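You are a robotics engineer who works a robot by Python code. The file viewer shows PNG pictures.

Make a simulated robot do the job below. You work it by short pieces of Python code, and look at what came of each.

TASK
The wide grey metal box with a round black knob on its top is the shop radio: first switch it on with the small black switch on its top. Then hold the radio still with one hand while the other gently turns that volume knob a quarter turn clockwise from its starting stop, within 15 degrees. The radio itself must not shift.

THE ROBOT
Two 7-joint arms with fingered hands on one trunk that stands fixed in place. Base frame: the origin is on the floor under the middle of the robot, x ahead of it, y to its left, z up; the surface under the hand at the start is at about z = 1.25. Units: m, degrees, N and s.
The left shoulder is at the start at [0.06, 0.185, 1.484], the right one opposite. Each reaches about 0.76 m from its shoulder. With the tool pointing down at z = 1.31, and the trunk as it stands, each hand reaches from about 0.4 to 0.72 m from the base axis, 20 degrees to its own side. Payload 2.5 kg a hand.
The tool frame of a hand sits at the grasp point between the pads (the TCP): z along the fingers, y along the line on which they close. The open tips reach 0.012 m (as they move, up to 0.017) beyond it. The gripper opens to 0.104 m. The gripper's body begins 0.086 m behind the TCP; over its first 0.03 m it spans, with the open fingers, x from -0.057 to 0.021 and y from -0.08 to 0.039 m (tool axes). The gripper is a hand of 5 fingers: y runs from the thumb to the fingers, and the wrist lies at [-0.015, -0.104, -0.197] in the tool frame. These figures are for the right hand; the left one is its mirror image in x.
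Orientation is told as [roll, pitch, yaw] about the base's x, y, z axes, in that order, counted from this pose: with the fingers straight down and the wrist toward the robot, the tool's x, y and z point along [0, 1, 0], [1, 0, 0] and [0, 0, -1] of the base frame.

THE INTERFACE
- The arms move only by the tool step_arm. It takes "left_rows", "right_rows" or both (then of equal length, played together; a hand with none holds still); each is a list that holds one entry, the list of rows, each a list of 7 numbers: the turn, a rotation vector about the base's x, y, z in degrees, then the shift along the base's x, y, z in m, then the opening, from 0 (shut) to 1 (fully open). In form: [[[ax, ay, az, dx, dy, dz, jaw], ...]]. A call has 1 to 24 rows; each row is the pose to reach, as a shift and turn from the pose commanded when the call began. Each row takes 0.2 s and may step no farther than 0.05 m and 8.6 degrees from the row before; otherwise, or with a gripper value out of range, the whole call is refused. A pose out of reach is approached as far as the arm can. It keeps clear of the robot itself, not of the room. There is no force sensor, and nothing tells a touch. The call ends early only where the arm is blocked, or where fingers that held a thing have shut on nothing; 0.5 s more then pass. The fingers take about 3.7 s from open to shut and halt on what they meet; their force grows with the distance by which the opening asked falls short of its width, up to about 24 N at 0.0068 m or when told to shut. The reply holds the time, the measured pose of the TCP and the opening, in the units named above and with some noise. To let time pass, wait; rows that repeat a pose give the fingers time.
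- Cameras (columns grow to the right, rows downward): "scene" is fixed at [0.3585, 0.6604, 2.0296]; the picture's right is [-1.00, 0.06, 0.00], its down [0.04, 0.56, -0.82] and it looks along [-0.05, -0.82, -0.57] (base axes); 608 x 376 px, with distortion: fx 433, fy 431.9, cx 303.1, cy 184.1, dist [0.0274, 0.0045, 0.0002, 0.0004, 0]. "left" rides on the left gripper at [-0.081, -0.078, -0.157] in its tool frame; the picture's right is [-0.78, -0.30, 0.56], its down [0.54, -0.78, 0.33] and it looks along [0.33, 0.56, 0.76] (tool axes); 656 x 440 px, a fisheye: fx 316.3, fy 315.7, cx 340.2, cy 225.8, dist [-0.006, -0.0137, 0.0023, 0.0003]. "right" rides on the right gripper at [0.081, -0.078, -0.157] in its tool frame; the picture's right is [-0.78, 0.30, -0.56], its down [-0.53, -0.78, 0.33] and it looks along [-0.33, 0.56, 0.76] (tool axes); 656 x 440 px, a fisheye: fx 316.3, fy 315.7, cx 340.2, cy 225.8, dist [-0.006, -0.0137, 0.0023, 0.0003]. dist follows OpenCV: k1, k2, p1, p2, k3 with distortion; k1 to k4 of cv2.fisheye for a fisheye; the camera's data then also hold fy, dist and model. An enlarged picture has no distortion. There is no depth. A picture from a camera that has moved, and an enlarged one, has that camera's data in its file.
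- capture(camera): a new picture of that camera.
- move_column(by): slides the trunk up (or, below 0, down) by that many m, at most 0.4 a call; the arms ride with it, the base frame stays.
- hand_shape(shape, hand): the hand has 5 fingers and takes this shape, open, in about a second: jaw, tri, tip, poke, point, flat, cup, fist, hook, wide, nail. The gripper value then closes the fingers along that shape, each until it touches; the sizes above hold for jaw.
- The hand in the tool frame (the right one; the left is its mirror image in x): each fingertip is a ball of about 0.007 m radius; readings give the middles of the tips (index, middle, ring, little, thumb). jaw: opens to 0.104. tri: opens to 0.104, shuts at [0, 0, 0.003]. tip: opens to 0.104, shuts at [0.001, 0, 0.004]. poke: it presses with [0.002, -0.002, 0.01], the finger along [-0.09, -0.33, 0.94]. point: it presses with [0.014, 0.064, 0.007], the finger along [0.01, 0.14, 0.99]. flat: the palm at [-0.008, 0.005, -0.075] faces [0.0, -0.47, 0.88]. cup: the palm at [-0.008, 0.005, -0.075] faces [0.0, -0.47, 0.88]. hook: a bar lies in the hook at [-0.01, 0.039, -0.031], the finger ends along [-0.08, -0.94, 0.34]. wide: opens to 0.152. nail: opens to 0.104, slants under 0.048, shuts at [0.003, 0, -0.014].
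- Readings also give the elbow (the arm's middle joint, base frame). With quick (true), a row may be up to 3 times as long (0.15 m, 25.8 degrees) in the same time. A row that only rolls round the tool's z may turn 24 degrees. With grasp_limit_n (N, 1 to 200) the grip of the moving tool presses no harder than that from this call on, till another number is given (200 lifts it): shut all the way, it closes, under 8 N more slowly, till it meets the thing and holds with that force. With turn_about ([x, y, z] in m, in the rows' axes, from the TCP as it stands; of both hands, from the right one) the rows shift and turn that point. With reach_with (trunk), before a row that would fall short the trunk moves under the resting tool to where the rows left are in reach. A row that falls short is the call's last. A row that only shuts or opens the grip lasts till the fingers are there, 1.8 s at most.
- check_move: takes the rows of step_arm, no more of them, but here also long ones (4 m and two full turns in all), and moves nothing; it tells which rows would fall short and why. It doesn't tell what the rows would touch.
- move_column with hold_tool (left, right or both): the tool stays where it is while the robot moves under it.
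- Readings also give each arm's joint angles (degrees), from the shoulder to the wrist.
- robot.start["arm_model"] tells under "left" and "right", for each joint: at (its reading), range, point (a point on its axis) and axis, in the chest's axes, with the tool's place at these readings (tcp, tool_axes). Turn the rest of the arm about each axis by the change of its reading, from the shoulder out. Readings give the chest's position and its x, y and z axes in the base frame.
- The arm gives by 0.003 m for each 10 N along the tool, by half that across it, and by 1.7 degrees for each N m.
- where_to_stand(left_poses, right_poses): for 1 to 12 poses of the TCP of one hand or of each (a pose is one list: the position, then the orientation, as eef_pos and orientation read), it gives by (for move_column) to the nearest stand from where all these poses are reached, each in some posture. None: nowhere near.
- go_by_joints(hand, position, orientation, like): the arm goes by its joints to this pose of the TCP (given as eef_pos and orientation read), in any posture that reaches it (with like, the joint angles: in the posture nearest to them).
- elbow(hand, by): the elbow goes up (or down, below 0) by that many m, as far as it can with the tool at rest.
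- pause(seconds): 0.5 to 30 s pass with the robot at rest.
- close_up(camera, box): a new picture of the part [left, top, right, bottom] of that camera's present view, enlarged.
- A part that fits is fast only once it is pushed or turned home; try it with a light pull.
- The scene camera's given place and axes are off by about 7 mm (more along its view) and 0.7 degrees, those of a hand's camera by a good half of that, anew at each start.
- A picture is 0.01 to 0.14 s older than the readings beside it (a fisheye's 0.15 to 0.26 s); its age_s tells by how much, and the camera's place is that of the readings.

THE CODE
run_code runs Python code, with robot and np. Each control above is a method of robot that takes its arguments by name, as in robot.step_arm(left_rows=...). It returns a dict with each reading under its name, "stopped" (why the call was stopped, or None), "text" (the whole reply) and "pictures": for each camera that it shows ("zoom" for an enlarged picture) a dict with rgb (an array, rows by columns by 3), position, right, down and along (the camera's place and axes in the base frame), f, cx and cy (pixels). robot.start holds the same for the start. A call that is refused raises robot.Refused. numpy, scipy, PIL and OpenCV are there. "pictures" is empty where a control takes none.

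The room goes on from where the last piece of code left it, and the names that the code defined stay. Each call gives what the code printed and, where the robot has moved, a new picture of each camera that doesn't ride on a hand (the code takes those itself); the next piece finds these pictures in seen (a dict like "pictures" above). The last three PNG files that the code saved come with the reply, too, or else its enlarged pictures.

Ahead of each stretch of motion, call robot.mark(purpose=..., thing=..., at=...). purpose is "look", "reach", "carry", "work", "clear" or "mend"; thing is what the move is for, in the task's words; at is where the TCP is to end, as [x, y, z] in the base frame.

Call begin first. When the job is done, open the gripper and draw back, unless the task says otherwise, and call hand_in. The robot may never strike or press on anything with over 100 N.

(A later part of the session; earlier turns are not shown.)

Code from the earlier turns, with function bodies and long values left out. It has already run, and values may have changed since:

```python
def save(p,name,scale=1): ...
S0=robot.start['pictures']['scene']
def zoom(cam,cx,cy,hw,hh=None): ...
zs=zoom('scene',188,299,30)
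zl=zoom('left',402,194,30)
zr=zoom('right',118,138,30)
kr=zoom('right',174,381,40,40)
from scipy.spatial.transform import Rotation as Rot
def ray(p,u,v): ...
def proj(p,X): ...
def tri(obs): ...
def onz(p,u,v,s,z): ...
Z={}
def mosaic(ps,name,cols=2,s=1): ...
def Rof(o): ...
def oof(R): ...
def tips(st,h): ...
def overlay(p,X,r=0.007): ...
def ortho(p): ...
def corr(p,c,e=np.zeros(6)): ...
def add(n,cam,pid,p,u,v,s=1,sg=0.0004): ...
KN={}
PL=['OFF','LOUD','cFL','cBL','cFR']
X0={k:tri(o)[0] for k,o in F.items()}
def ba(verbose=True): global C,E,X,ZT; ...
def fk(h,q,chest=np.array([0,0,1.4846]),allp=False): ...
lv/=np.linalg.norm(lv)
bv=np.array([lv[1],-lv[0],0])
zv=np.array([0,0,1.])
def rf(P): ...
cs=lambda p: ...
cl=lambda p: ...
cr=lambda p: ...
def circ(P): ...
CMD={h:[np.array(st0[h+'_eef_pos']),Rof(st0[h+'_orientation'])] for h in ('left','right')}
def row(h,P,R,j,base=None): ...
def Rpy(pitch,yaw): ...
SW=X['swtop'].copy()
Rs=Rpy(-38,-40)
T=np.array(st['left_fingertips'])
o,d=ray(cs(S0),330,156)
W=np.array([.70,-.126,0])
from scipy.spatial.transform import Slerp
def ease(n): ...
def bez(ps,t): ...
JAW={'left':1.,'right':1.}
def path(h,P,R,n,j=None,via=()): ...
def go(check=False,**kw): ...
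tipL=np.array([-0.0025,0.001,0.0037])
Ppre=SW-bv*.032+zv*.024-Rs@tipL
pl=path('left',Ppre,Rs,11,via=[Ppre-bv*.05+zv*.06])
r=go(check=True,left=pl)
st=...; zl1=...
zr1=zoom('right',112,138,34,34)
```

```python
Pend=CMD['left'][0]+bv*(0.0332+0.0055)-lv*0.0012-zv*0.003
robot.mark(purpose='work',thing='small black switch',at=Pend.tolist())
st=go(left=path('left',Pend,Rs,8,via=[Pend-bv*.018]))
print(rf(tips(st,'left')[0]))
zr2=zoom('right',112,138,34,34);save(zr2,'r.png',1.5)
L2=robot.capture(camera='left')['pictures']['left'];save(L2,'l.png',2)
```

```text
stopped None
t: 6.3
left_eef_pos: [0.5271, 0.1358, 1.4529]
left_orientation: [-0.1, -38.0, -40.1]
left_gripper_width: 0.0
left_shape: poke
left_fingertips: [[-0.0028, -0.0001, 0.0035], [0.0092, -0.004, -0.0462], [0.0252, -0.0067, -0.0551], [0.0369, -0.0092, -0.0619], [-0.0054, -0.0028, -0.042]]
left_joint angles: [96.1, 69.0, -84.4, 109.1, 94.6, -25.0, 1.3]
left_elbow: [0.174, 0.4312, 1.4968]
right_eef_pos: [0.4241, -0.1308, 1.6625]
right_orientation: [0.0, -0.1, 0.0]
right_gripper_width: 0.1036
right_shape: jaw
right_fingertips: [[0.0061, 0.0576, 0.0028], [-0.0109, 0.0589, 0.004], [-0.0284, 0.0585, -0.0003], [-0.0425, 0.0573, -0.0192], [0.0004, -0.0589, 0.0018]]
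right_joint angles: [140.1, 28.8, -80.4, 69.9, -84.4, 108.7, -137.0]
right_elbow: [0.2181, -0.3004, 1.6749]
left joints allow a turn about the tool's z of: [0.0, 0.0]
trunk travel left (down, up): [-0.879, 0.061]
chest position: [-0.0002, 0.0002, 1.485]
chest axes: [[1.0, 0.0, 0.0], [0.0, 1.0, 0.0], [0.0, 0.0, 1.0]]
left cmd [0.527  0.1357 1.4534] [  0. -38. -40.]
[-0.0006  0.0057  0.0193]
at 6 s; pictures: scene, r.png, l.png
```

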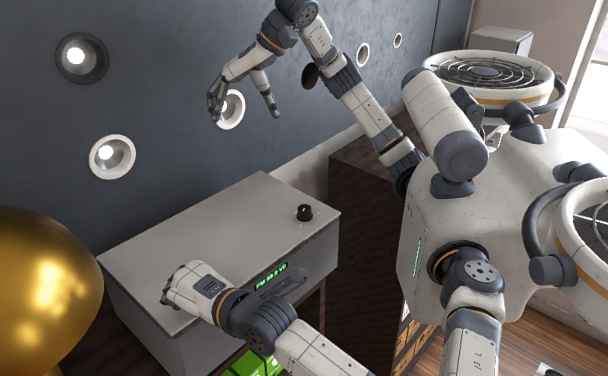

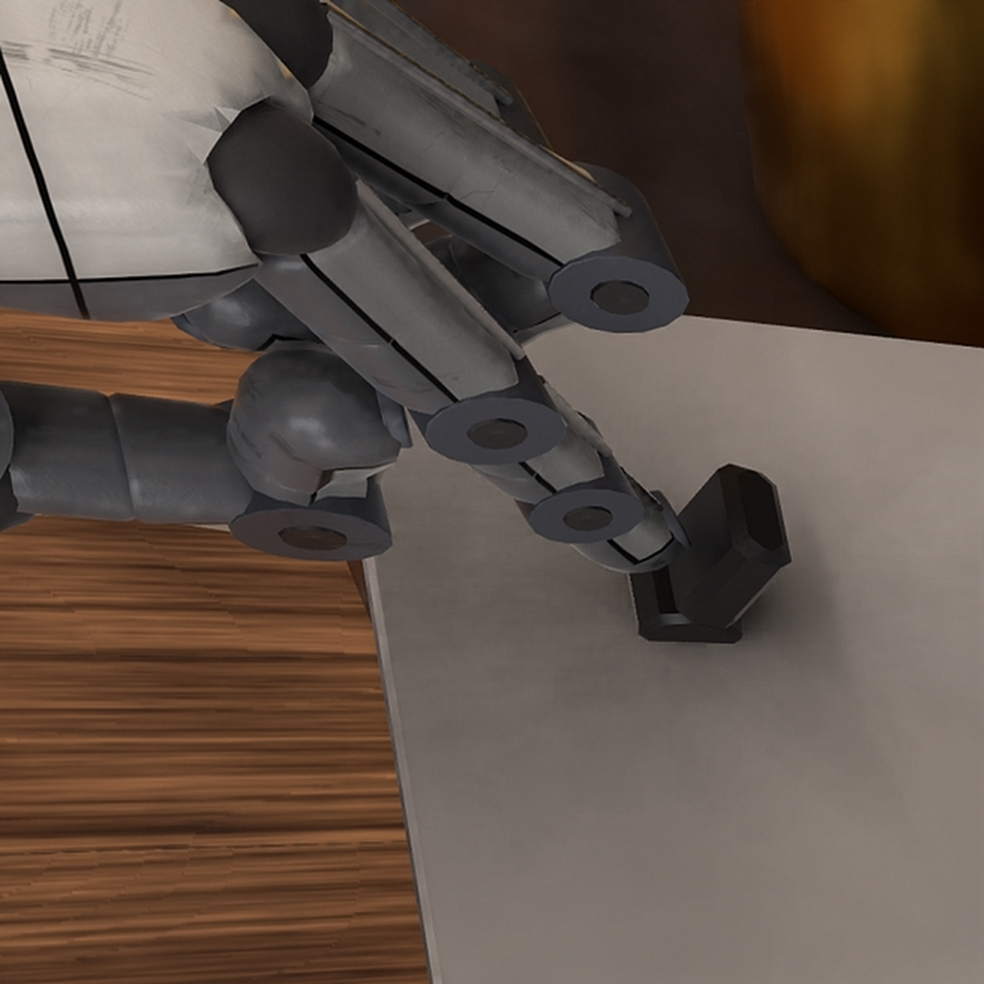

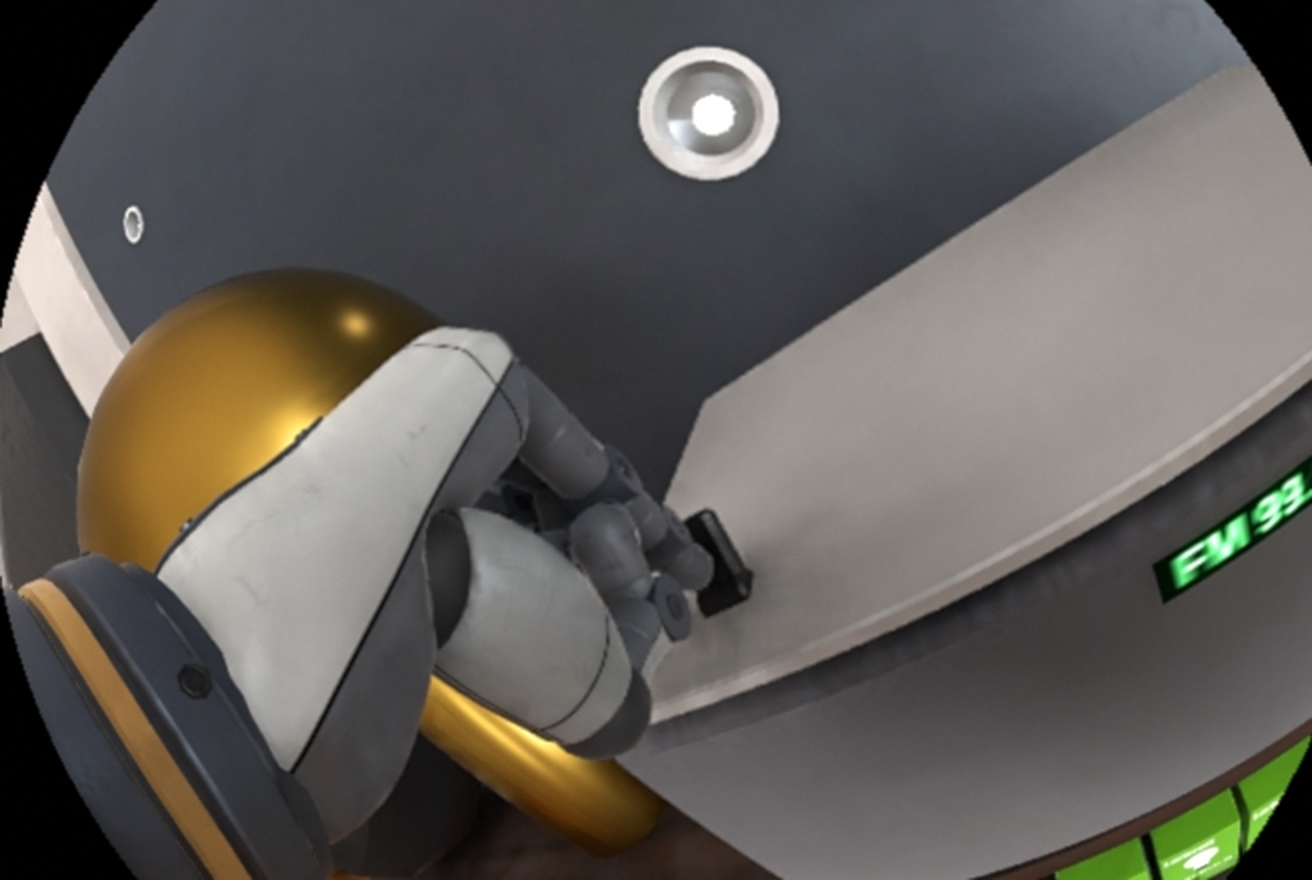

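```python
SW=X['swtop'].copy();SW[2]=ZT
Rh=Rpy(-19,-45)
Phov=SW-lv*.10+bv*.07+zv*.047
robot.mark(purpose='reach',thing='radio',at=Phov.tolist())
pl=path('left',Phov,Rh,8,via=[CMD['left'][0]-bv*.02+zv*.05-lv*.01])
r=go(check=True,left=pl)
if 'every row is in reach' in r['text']:
    st=go(left=pl)
    st=robot.hand_shape(shape='flat',hand='left')
    robot.mark(purpose='reach',thing='volume knob',at=[0.312,-0.094,1.50])
    st=robot.hand_shape(shape='tri',hand='right');print(st['text'])
    print(np.array([rf(t) for t in tips(st,'left')]))
    save(robot.capture(camera='left')['pictures']['left'],'l.png',2);save(robot.capture(camera='right')['pictures']['right'],'r.png',2)
```

```text
every row is in reach
left fingertips at the last pose, as now bent (base frame): [[0.497, 0.014, 1.475], [0.492, 0.037, 1.521], [0.499, 0.052, 1.527], [0.505, 0.064, 1.533], [0.483, 0.024, 1.515]]
stopped None
t: 8.5
left_eef_pos: [0.5002, 0.0171, 1.477]
left_orientation: [-0.1, -19.0, -45.1]
left_gripper_width: 0.0
left_shape: poke
left_fingertips: [[-0.0028, -0.0001, 0.0035], [0.0092, -0.004, -0.0462], [0.0252, -0.0067, -0.0551], [0.0369, -0.0092, -0.0619], [-0.0054, -0.0028, -0.042]]
left_joint angles: [112.4, 42.6, -88.4, 100.6, 92.9, -49.3, 20.0]
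left_elbow: [0.2548, 0.3545, 1.5641]
right_eef_pos: [0.4239, -0.1305, 1.6626]
right_orientation: [0.0, -0.1, 0.0]
right_gripper_width: 0.1036
right_shape: jaw
right_fingertips: [[0.0061, 0.0576, 0.0028], [-0.0109, 0.0589, 0.004], [-0.0284, 0.0585, -0.0003], [-0.0425, 0.0573, -0.0192], [0.0004, -0.0589, 0.0018]]
right_joint angles: [140.2, 28.6, -80.4, 69.5, -84.4, 108.7, -137.2]
right_elbow: [0.2146, -0.2989, 1.673]
left joints allow a turn about the tool's z of: [100.0, -160.0]
trunk travel left (down, up): [-0.879, 0.061]
chest position: [0.0008, 0.0001, 1.4839]
chest axes: [[1.0, 0.0, 0.0001], [0.0, 1.0, -0.0002], [-0.0001, 0.0002, 1.0]]
left cmd [0.4988 0.0173 1.4778] [  0. -19. -45.]
t: 10.3
left_eef_pos: [0.5003, 0.0172, 1.477]
left_orientation: [-0.2, -19.0, -45.1]
left_gripper_width: 0.0961
left_shape: flat
left_fingertips: [[-0.0114, 0.096, -0.0251], [0.0117, 0.1055, -0.0194], [0.0316, 0.0973, -0.0239], [0.0554, 0.0762, -0.0364], [-0.0398, 0.057, -0.0466]]
left_joint angles: [112.4, 42.7, -88.4, 100.7, 92.9, -49.3, 19.9]
left_elbow: [0.2548, 0.3545, 1.5641]
right_eef_pos: [0.424, -0.1308, 1.6625]
right_orientation: [0.0, -0.1, -0.1]
right_gripper_width: 0.102
right_shape: tri
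right_fingertips: [[0.0076, 0.0579, 0.003], [-0.0091, 0.0591, 0.0041], [-0.0253, -0.0066, -0.0518], [-0.036, -0.0088, -0.0549], [0.0004, -0.0589, 0.0018]]
right_joint angles: [140.2, 28.6, -80.4, 69.5, -84.4, 108.7, -137.2]
right_elbow: [0.2146, -0.2989, 1.673]
trunk travel left (down, up): [-0.879, 0.061]
chest position: [0.0009, -0.0001, 1.4839]
chest axes: [[1.0, 0.0, 0.0], [0.0, 1.0, 0.0], [0.0, 0.0, 1.0]]
[[-0.108   0.154   0.1013]
 [-0.0847  0.1642  0.0989]
 [-0.065   0.1545  0.1004]
 [-0.0418  0.1299  0.1053]
 [-0.1375  0.1108  0.109 ]]
at 10 s; pictures: scene, l.png, r.png
```

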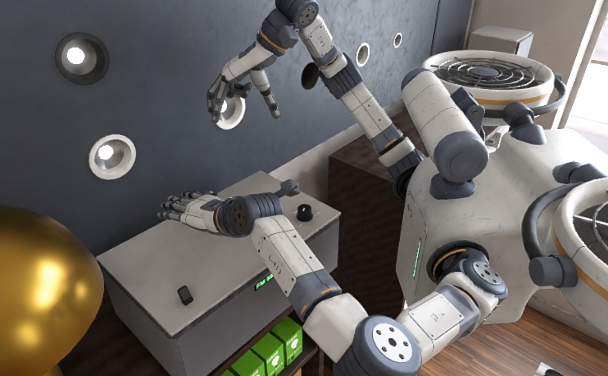

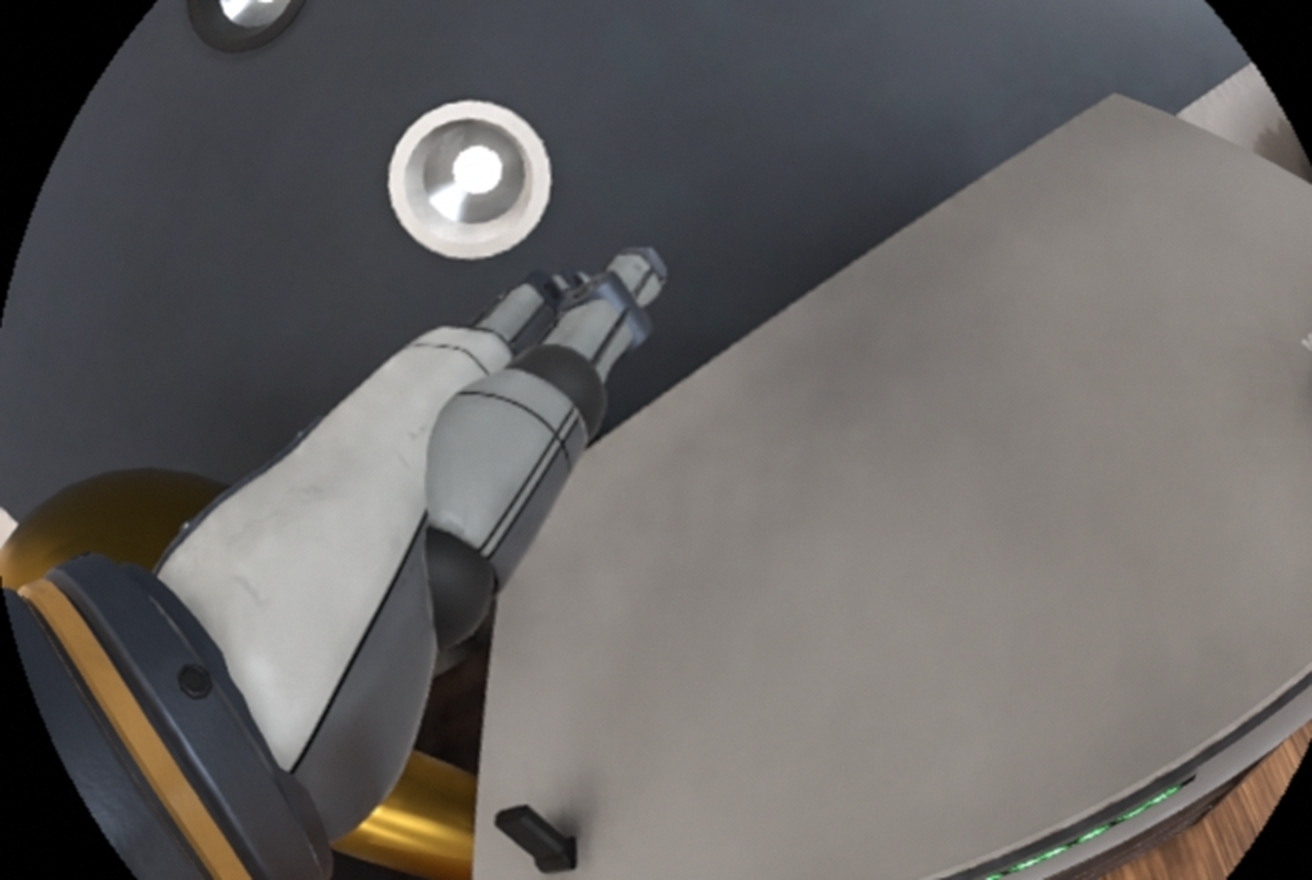

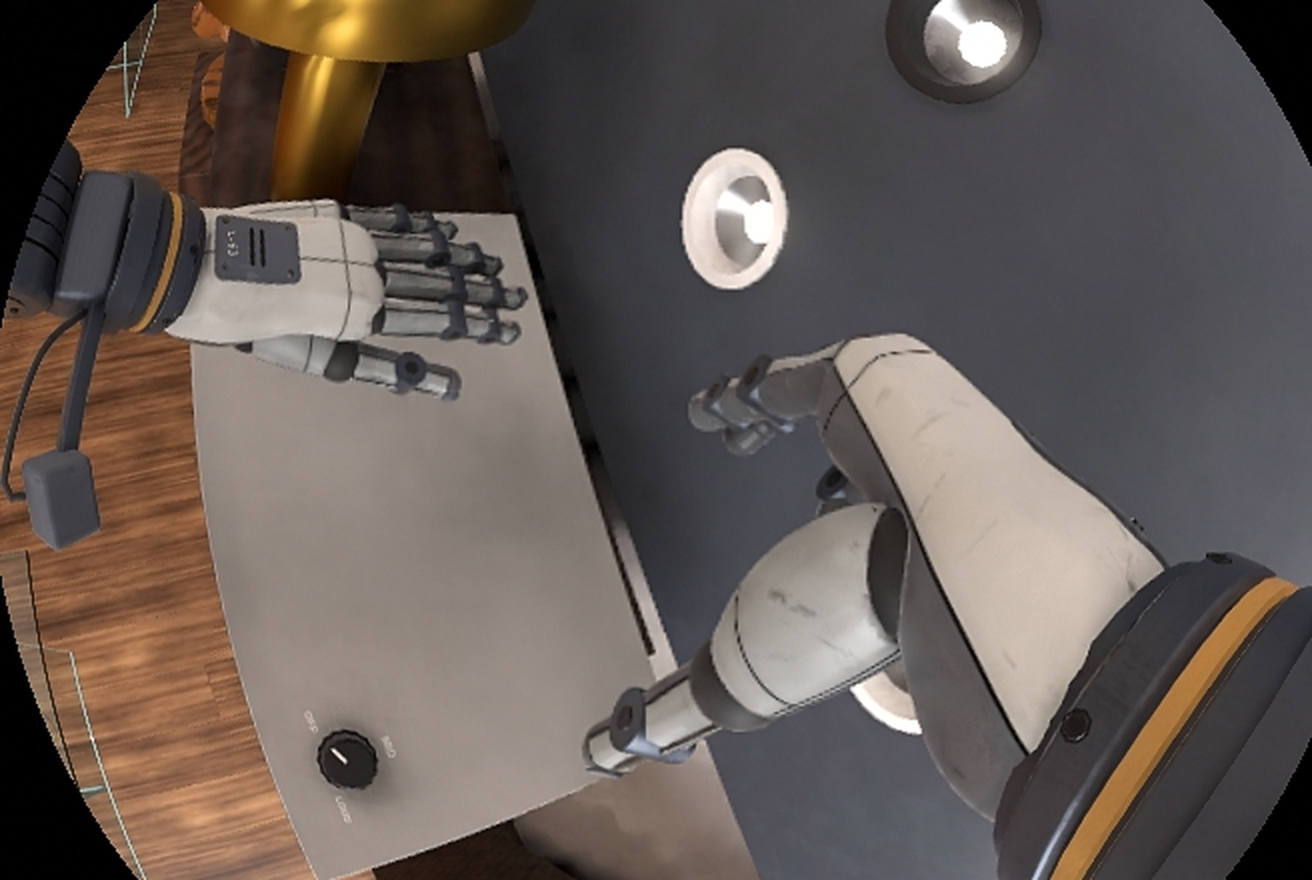

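```python
L3=corr(robot.capture(camera='left')['pictures']['left'],C['l']);R3=corr(robot.capture(camera='right')['pictures']['right'],C['r'])
for n,a,b,rp in (('mcp',(555,395),(337,362),51),('base',(435,587),(248,330),61)):
    P,e=tri([(L3,*a,2),(R3,*b,2)]);print(n,rf(P),e,'r',np.linalg.norm(P-L3['position'])*rp/2/316)
cr=lambda p:corr(p,C['r'],E['r0'])
base=np.array([onz(cr(kr),u,v,1.5,ZT+.004) for u,v in [(594,260),(646,262),(690,284),(718,324),(725,374),(532,283),(478,321),(440,374),(421,433),(428,488),(456,532),(505,553)]])
print('base',circ(base));KC=np.array([*circ(base)[0][:2],ZT])
Y0=48
Rk=Rpy(0,Y0)
Pkh=KC+zv*.06
pr=path('right',Pkh,Rk,12,j=.56,via=[Pkh+zv*.07])
pl=path('left',Phov-zv*.087,Rh,12)
r=go(check=True,left=pl,right=pr)
print('right cam',[rf(KC+zv*.024+Rpy(0,y)@np.array([.081,-.078,-.157])) for y in (48,0,-42)],'wrist',[rf(KC+zv*.024+Rpy(0,y)@np.array([-.015,-.104,-.197])) for y in (48,0,-42)])
print('left cam',rf(Phov-zv*.095+Rh@np.array([-.081,-.078,-.157])),'wrist',rf(Phov-zv*.095+Rh@np.array([.015,-.104,-.197])))
```

```text
mcp [-0.1251  0.0562  0.1207] [0.0002 0.0002] r 0.010339509783641336
base [-0.1064  0.0141  0.1263] [0.0004 0.0004] r 0.01028679849493577
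base (array([ 0.3121, -0.0934,  0.0186]), np.float64(0.00018241214060005576))
every row is in reach
left fingertips at the last pose, as now bent (base frame): [[0.549, -0.05, 1.445], [0.573, -0.042, 1.443], [0.581, -0.02, 1.445], [0.58, 0.013, 1.449], [0.498, -0.038, 1.453]]
right fingertips at the last pose, as now bent (base frame): [[0.344, -0.044, 1.488], [0.357, -0.055, 1.486], [0.325, -0.114, 1.542], [0.332, -0.123, 1.545], [0.272, -0.136, 1.489]]
right cam [array([-0.396 , -0.0521,  0.181 ]), array([-0.3128, -0.0901,  0.181 ]), array([-0.2372, -0.062 ,  0.181 ])] wrist [array([-0.4141,  0.0457,  0.221 ]), array([-0.3976, -0.0382,  0.221 ]), array([-0.335 , -0.0801,  0.221 ])]
left cam [-0.1845 -0.0525  0.0751] wrist [-0.0896 -0.0928  0.1044]
at 10 s; pictures: scene
```

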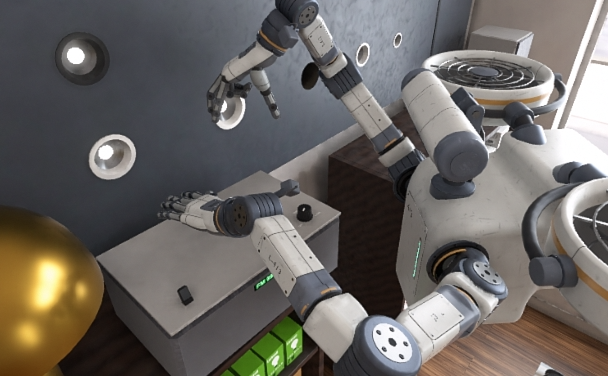

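```python
Rh2=Rpy(-22,-45)
Phold=SW-lv*.10+bv*.07-zv*.0555
robot.mark(purpose='reach',thing='radio (left hand, to hold it) and volume knob (right hand)',at=Phold.tolist())
pl=path('left',Phold,Rh2,12,via=[Phold+zv*.02])
r=go(check=True,left=pl,right=pr)
if 'every row is in reach' in r['text']:
    st=go(left=pl,right=pr)
    print(np.array([rf(t) for t in tips(st,'left')]))
    print(tips(st,'right')-KC)
    save(robot.capture(camera='left')['pictures']['left'],'l.png',2);R4=robot.capture(camera='right')['pictures']['right'];save(R4,'r.png',2)
    zs4=zoom('scene',270,215,110);save(zs4,'s.png',2)
```

```text
every row is in reach
left fingertips at the last pose, as now bent (base frame): [[0.547, -0.048, 1.434], [0.571, -0.04, 1.432], [0.579, -0.018, 1.433], [0.578, 0.016, 1.437], [0.496, -0.036, 1.44]]
right fingertips at the last pose, as now bent (base frame): [[0.344, -0.044, 1.488], [0.357, -0.055, 1.486], [0.325, -0.114, 1.542], [0.332, -0.123, 1.545], [0.272, -0.136, 1.489]]
stopped None
t: 13.2
left_eef_pos: [0.4996, 0.0168, 1.3777]
left_orientation: [0.0, -22.6, -45.0]
left_gripper_width: 0.0
left_shape: flat
left_fingertips: [[-0.0124, 0.0973, -0.0249], [0.0106, 0.1074, -0.0209], [0.0321, 0.0983, -0.0248], [0.0554, 0.0762, -0.0364], [-0.0398, 0.057, -0.0466]]
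left_joint angles: [100.5, 47.8, -95.3, 111.1, 69.9, -34.7, 32.4]
left_elbow: [0.2544, 0.3736, 1.5197]
right_eef_pos: [0.3097, -0.0921, 1.4913]
right_orientation: [0.0, 0.1, 48.2]
right_gripper_width: 0.0587
right_shape: tri
right_fingertips: [[0.0081, 0.0374, 0.0041], [-0.0088, 0.036, 0.0037], [-0.0252, -0.0072, -0.0556], [-0.0354, -0.0083, -0.062], [-0.0001, -0.0372, 0.0034]]
right_joint angles: [125.1, 59.1, -76.8, 125.1, -64.6, 79.2, -152.9]
right_elbow: [0.1822, -0.4083, 1.5781]
left joints allow a turn about the tool's z of: [0.0, -160.0]
right joints allow a turn about the tool's z of: [300.0, -20.0]
trunk travel left (down, up): [-0.879, 0.061]
chest position: [-0.0005, -0.0009, 1.4849]
chest axes: [[1.0, 0.0, 0.0003], [0.0, 1.0, 0.0], [-0.0003, 0.0, 1.0]]
left cmd [0.4988 0.0173 1.3753] [  0. -22. -45.]
right cmd [ 0.3121 -0.0934  1.4908] [ 0.  0. 48.]
[[-0.1098  0.1515  0.0073]
 [-0.0865  0.1617  0.0075]
 [-0.0653  0.1512  0.0076]
 [-0.0427  0.1257  0.0098]
 [-0.1385  0.1067  0.0119]]
[[ 0.0164  0.0346  0.0564]
 [ 0.0281  0.0223  0.0568]
 [ 0.0116 -0.0208  0.1161]
 [ 0.0185 -0.0284  0.1225]
 [-0.0272 -0.0265  0.0572]]
at 13 s; pictures: scene, l.png, r.png, s.png
```

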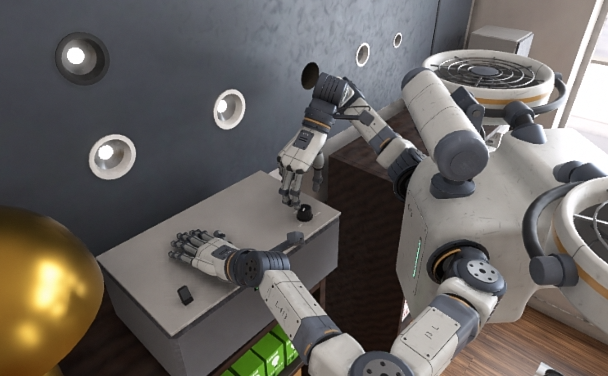

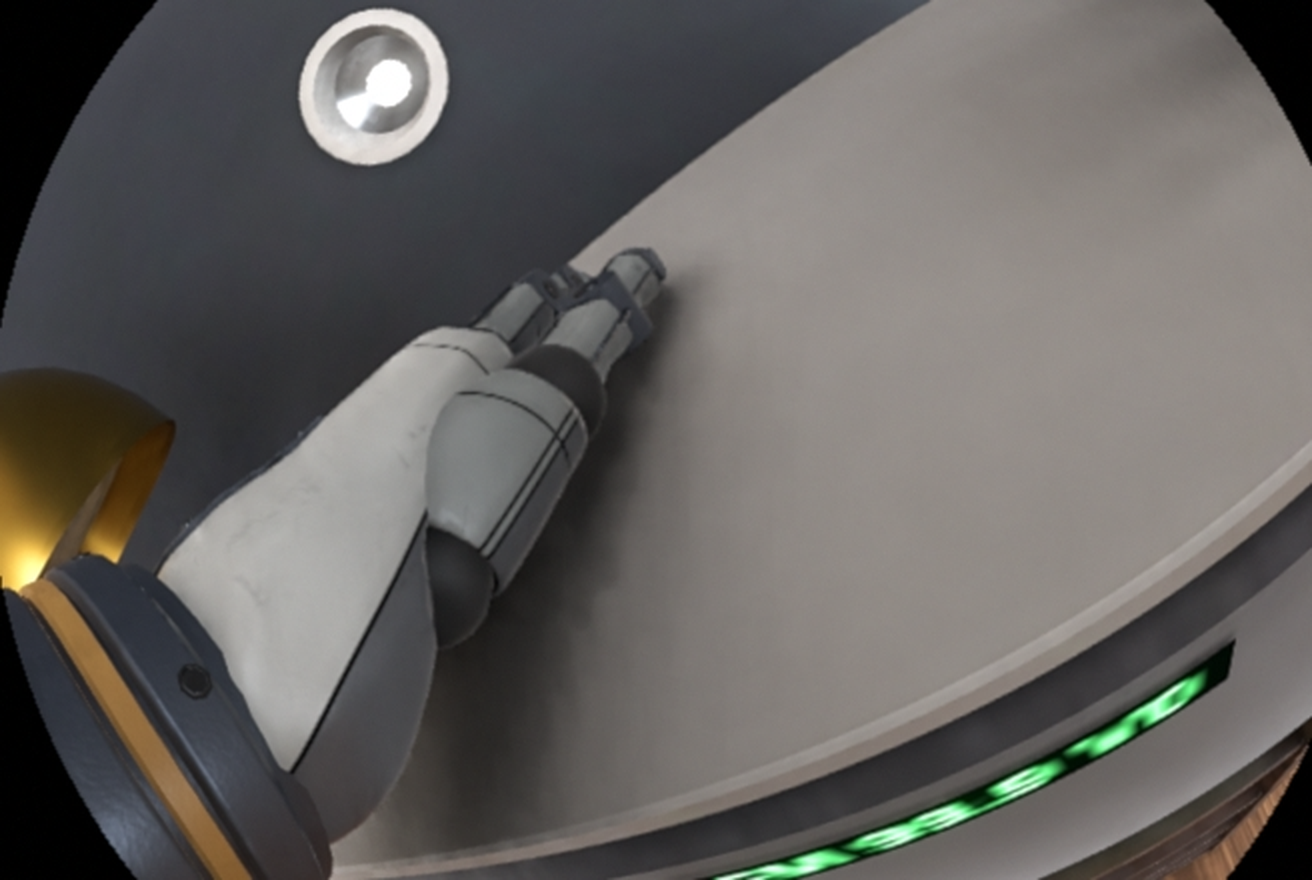

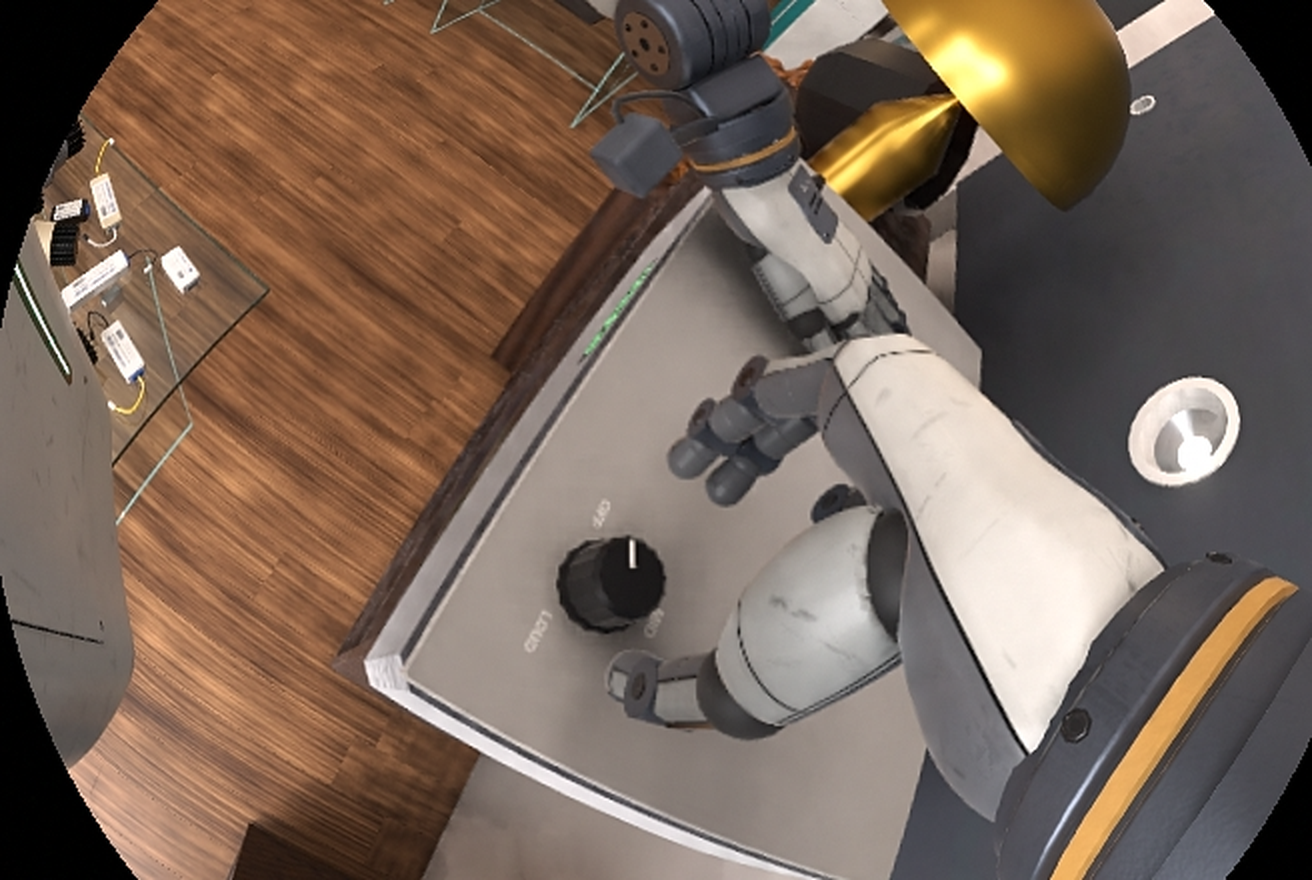

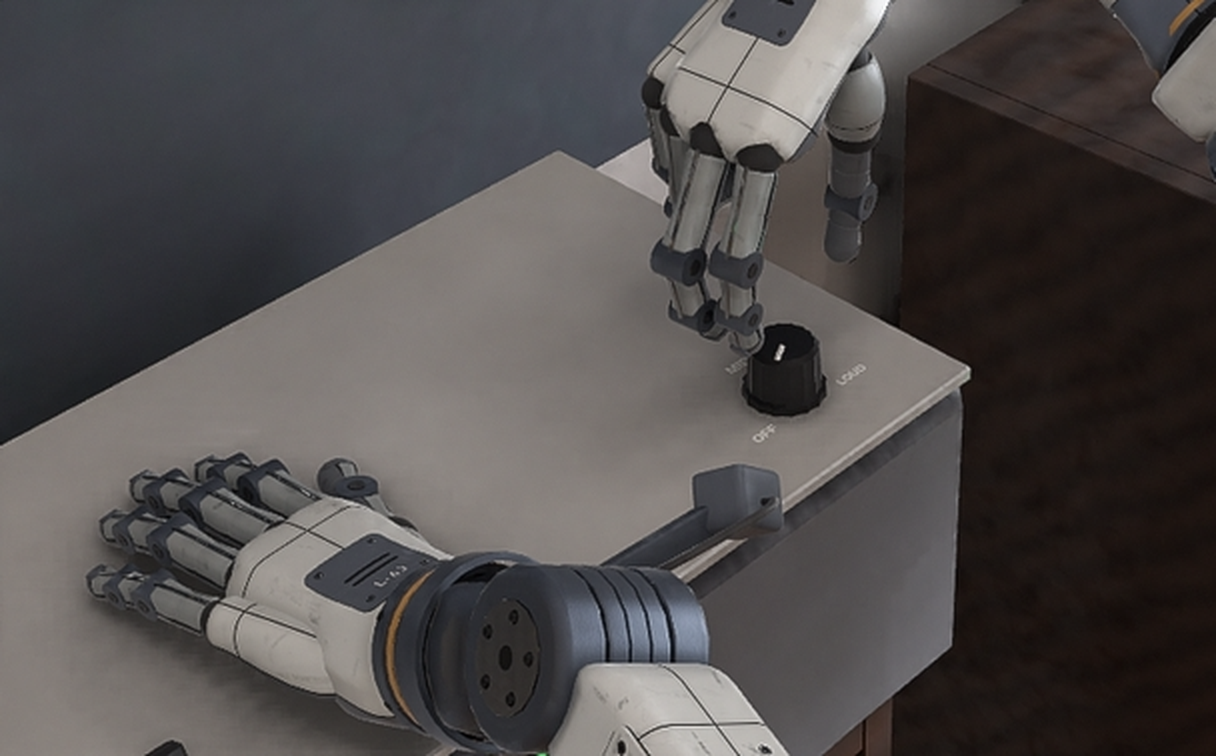

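```python
kr4=zoom('right',312,282,75,75);save(overlay(corr(kr4,C['r']),tips(st,'right')),'r.png',2)
ks4=zoom('scene',304,200,42);save(overlay(corr(ks4,C['s']),tips(st,'right')),'s.png',2)
print((proj(corr(kr4,C['r']),[X[k] for k in ('ptr_in','ptr_out','OFF','LOUD')])+.5)*2-.5)
```

```text
[[710.6747 645.4119]
 [707.981  535.2608]
 [584.8996 427.3843]
 [307.045  922.0128]]
at 13 s; pictures: r.png, s.png
```

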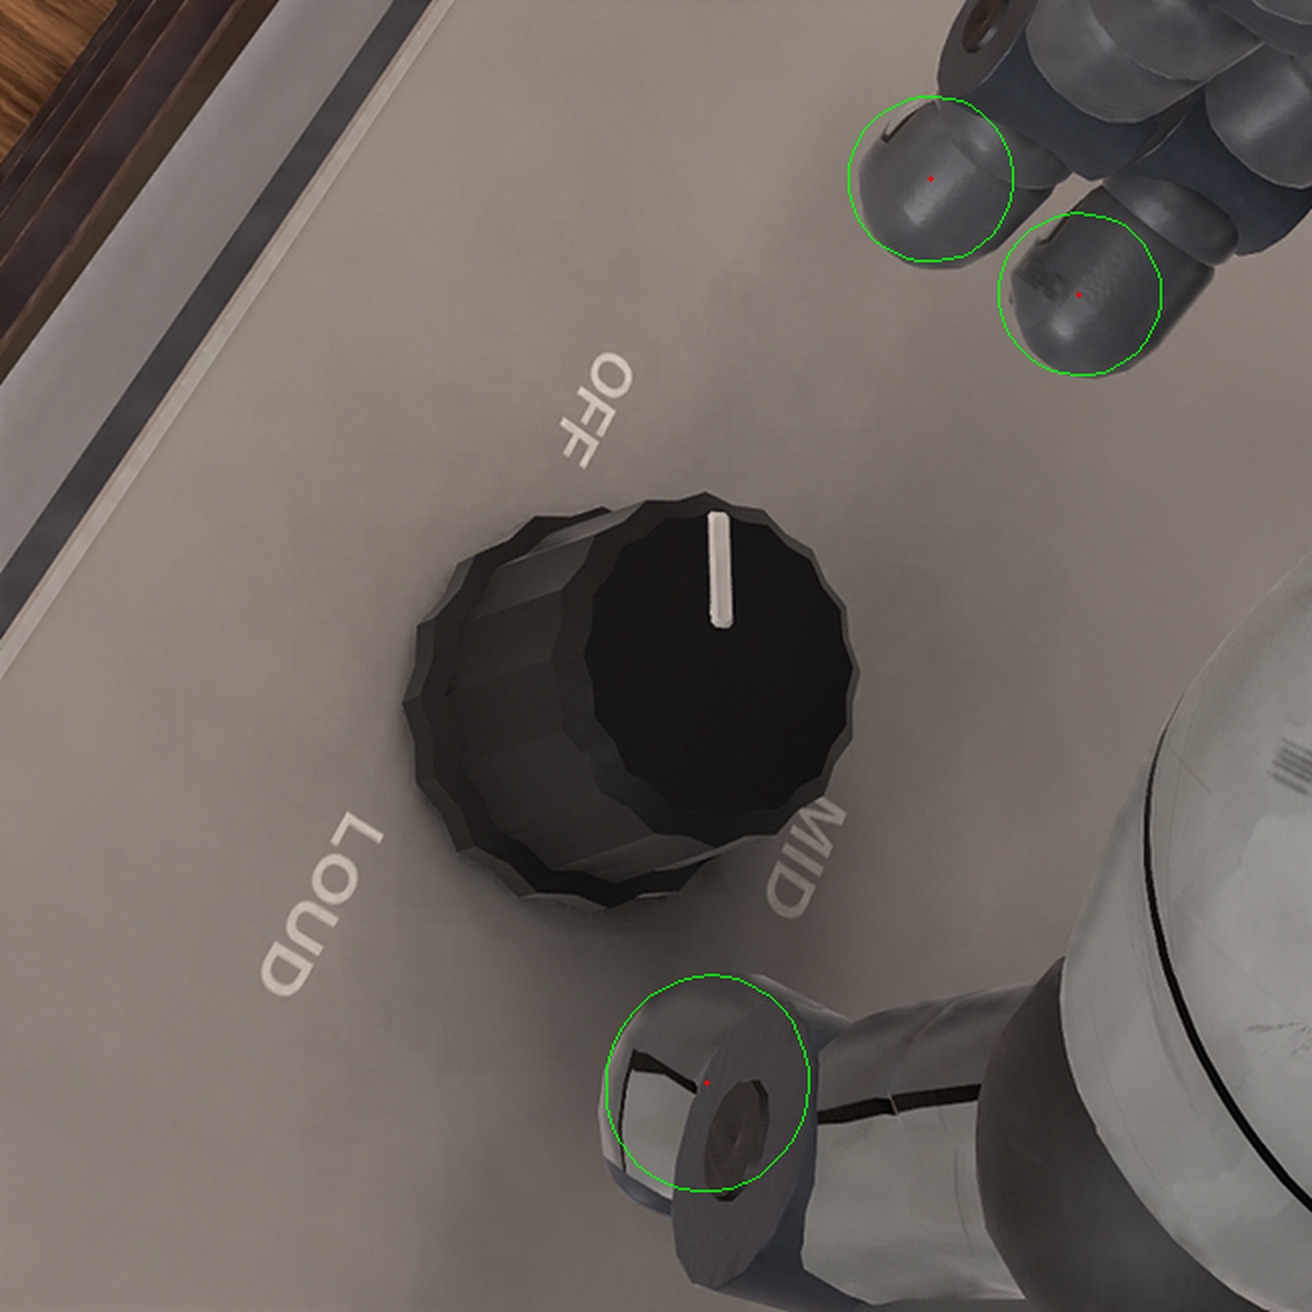

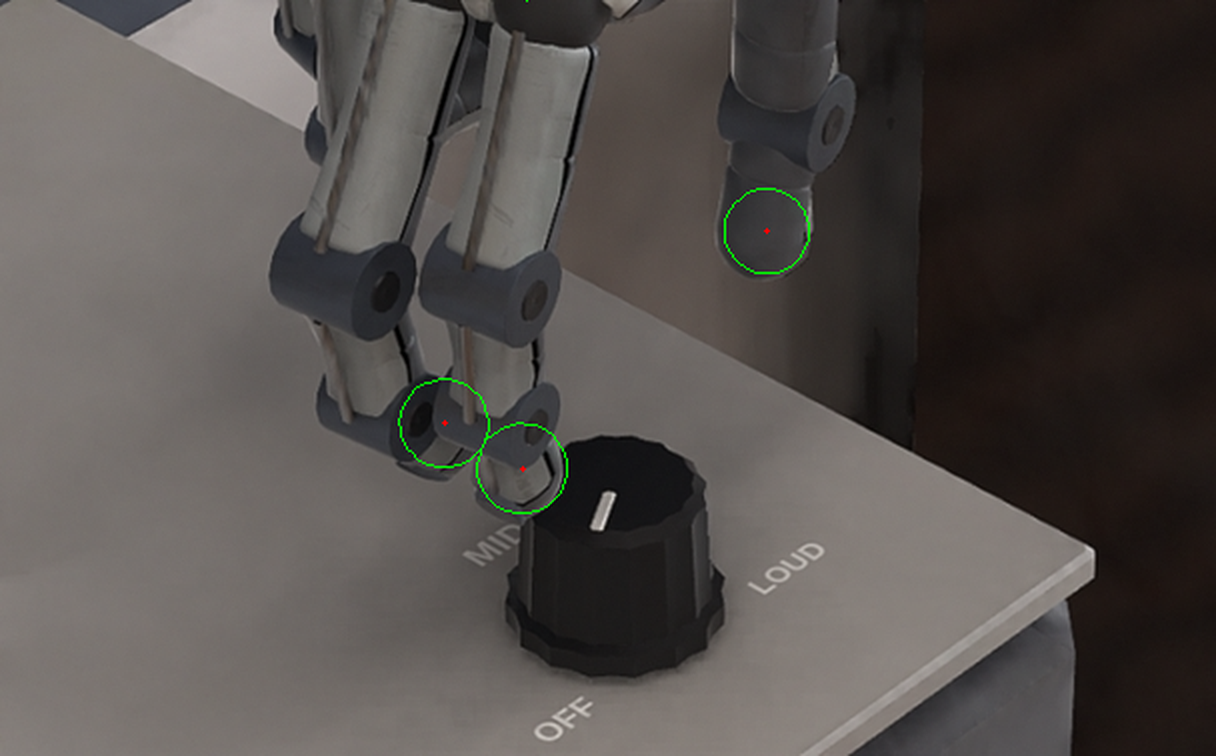

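```python
for n,u,v in (('ptr_in',722,625),('ptr_out',719,514),('OFF',598,409),('LOUD',321,905)): add(n,'r','r4',kr4,u,v,2,.0003)
T=tips(st,'right')
for i,u,v,sg in ((0,938,188,.0006),(1,1090,299,.0006),(4,707,1087,.001)):
    KN['r4t%d'%i]=T[i];add('r4t%d'%i,'r','r4x',kr4,u,v,2,sg)
add('r4t4','s','s0',ks4,764,232,2,.0008);add('r4t0','s','s0',ks4,519,472,2,.0008)
ba()
k4=corr(kr4,C['r'],E['r4'])
topv=[(706,503),(762,520),(808,555),(840,607),(853,668),(846,727),(820,778),(775,812),(722,824),(667,809),(621,772),(594,717),(584,655),(594,595),(618,545),(657,514)]
c4=circ(np.array([onz(k4,u,v,2,X['ptr_in'][2]-.0005) for u,v in topv]));print(c4)
base=np.array([onz(cr(kr),u,v,1.5,ZT+.005) for u,v in [(594,260),(646,262),(690,284),(718,324),(725,374),(532,283),(478,321),(440,374),(421,433),(428,488),(456,532),(505,553)]]);print(circ(base))
print('E r4',ortho(kr4)@E['r4'][:3],np.degrees(E['r4'][3:]))
print('rel to reading',circ(np.array([onz(corr(kr4,C['r']),u,v,2,X['ptr_in'][2]-.0005) for u,v in topv])))
d=X['ptr_out']-X['ptr_in'];A0=np.degrees(np.arctan2(d[1],d[0]));print(A0)
rows=[row('right',KC+zv*.02,Rpy(0,Y0-a),.56) for a in (0,20,40,60,80,95,105)]
print(robot.check_move(right_rows=[rows])['text'])
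print(robot.capture(camera='right')['text'])
```

```text
cost 17.050877257484764 n 82 zt 1.4320244415203647 0.0006491941308162684
s [0.0028 0.0026 0.0065] [ 0.5345 -0.3693  0.4877]
l [ 0.0037 -0.      0.0055] [ 0.0238 -0.0035  0.191 ]
r [ 0.0005 -0.0011 -0.0009] [-0.1792 -0.294  -0.2513]
LOUD [ 0.2826 -0.1016  1.432 ] [0.0005 0.0006 0.0007]
OFF [ 0.3224 -0.0642  1.4323] [0.0005 0.0005 0.0007]
bFL [0.5333 0.1389 1.432 ] [0.001  0.0008 0.0007]
bFR [0.5209 0.1275 1.4319] [0.0008 0.0006 0.0007]
cBL [0.7286 0.0027 1.432 ] [0.0012 0.0009 0.0007]
cFL [0.5472 0.1947 1.4319] [0.0009 0.0007 0.0007]
cFR [ 0.2315 -0.1033  1.432 ] [0.0008 0.0012 0.0008]
ptr_in [ 0.3131 -0.0891  1.4591] [0.0004 0.0005 0.0006]
ptr_out [ 0.3159 -0.0797  1.4591] [0.0004 0.0005 0.0006]
swtop [0.5229 0.1372 1.4578] [0.0007 0.0005 0.0007]
[]
(array([ 0.3123, -0.092 ,  0.0137]), np.float64(0.000359138811076392))
(array([ 0.3122, -0.0921,  0.0185]), np.float64(0.00018168929213174811))
E r4 [-0.0003 -0.0003 -0.0002] [-0.0202 -0.0145  0.0022]
rel to reading (array([ 0.3128, -0.0916,  0.0137]), np.float64(0.00036022101546310387))
73.32947363814978
every row is in reach
right fingertips at the last pose, as now bent (base frame): [[0.338, -0.119, 1.447], [0.323, -0.128, 1.446], [0.286, -0.1, 1.505], [0.277, -0.105, 1.512], [0.291, -0.061, 1.448]]
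taken
at 13 s; pictures: scene
```

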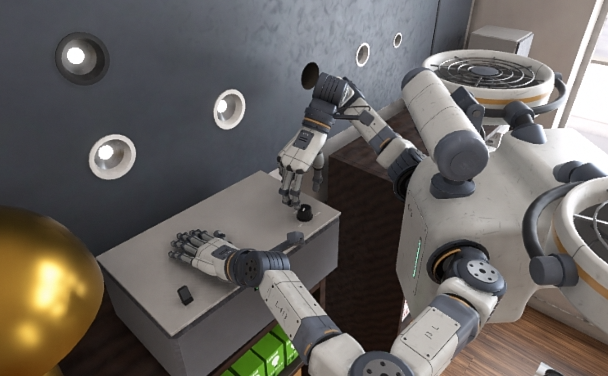

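```python
KC=np.array([0.3125,-0.0919,1.4317])
kt=np.array([-0.0004,0.001,0])
off=np.array([0.0019,-0.0012,-0.0004])   # command minus reading
Pg=KC+zv*.020-Rk@kt
robot.mark(purpose='reach',thing='volume knob',at=Pg.tolist())
pr=path('right',Pg+off,Rk,5,j=.46)
pl=path('left',Phold-zv*.0012,Rh2,5)
pr+=[(Pg+off,Rk,0.)];pl+=[pl[-1]]
st=go(left=pl,right=pr,grasp_limit_n=8)
T=tips(st,'right')-KC;print(T,np.linalg.norm(T[:,:2],axis=1))
kr5=zoom('right',335,290,85,85);save(kr5,'r.png',2)
ks5=zoom('scene',304,205,42);save(ks5,'s.png',2)
```

```text
stopped None
t: 16.3
left_eef_pos: [0.4993, 0.0166, 1.3781]
left_orientation: [0.0, -23.0, -45.2]
left_gripper_width: 0.096
left_shape: flat
left_fingertips: [[-0.0117, 0.095, -0.0231], [0.0106, 0.106, -0.0189], [0.0329, 0.0971, -0.0243], [0.0554, 0.0762, -0.0364], [-0.0398, 0.057, -0.0466]]
left_joint angles: [100.2, 48.2, -95.2, 111.5, 69.1, -34.3, 32.9]
left_elbow: [0.253, 0.3715, 1.5163]
right_eef_pos: [0.3134, -0.0921, 1.4512]
right_orientation: [0.0, 0.1, 48.2]
right_gripper_width: 0.0248
right_shape: tri
right_fingertips: [[0.0089, 0.0201, 0.0048], [-0.0097, 0.0194, 0.003], [-0.025, -0.0079, -0.0609], [-0.0364, -0.008, -0.0661], [0.0001, -0.0222, 0.0031]]
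right_joint angles: [120.2, 62.0, -78.8, 131.5, -70.3, 74.5, -151.5]
right_elbow: [0.1853, -0.4108, 1.5605]
left joints allow a turn about the tool's z of: [0.0, -160.0]
right joints allow a turn about the tool's z of: [310.0, -10.0]
trunk travel left (down, up): [-0.879, 0.061]
chest position: [-0.0005, -0.0012, 1.4849]
chest axes: [[1.0, 0.0, 0.0003], [0.0, 1.0, 0.0002], [-0.0003, -0.0002, 1.0]]
left cmd [0.4988 0.0173 1.3741] [ -0. -22. -45.]
right cmd [ 0.3134 -0.0936  1.4513] [ 0.  0. 48.]
[[ 0.0077  0.0207  0.0147]
 [ 0.0211  0.0078  0.0165]
 [ 0.0143 -0.0227  0.0804]
 [ 0.0228 -0.0303  0.0856]
 [-0.014  -0.0167  0.0164]] [0.0221 0.0225 0.0268 0.0379 0.0218]
at 16 s; pictures: scene, r.png, s.png
```

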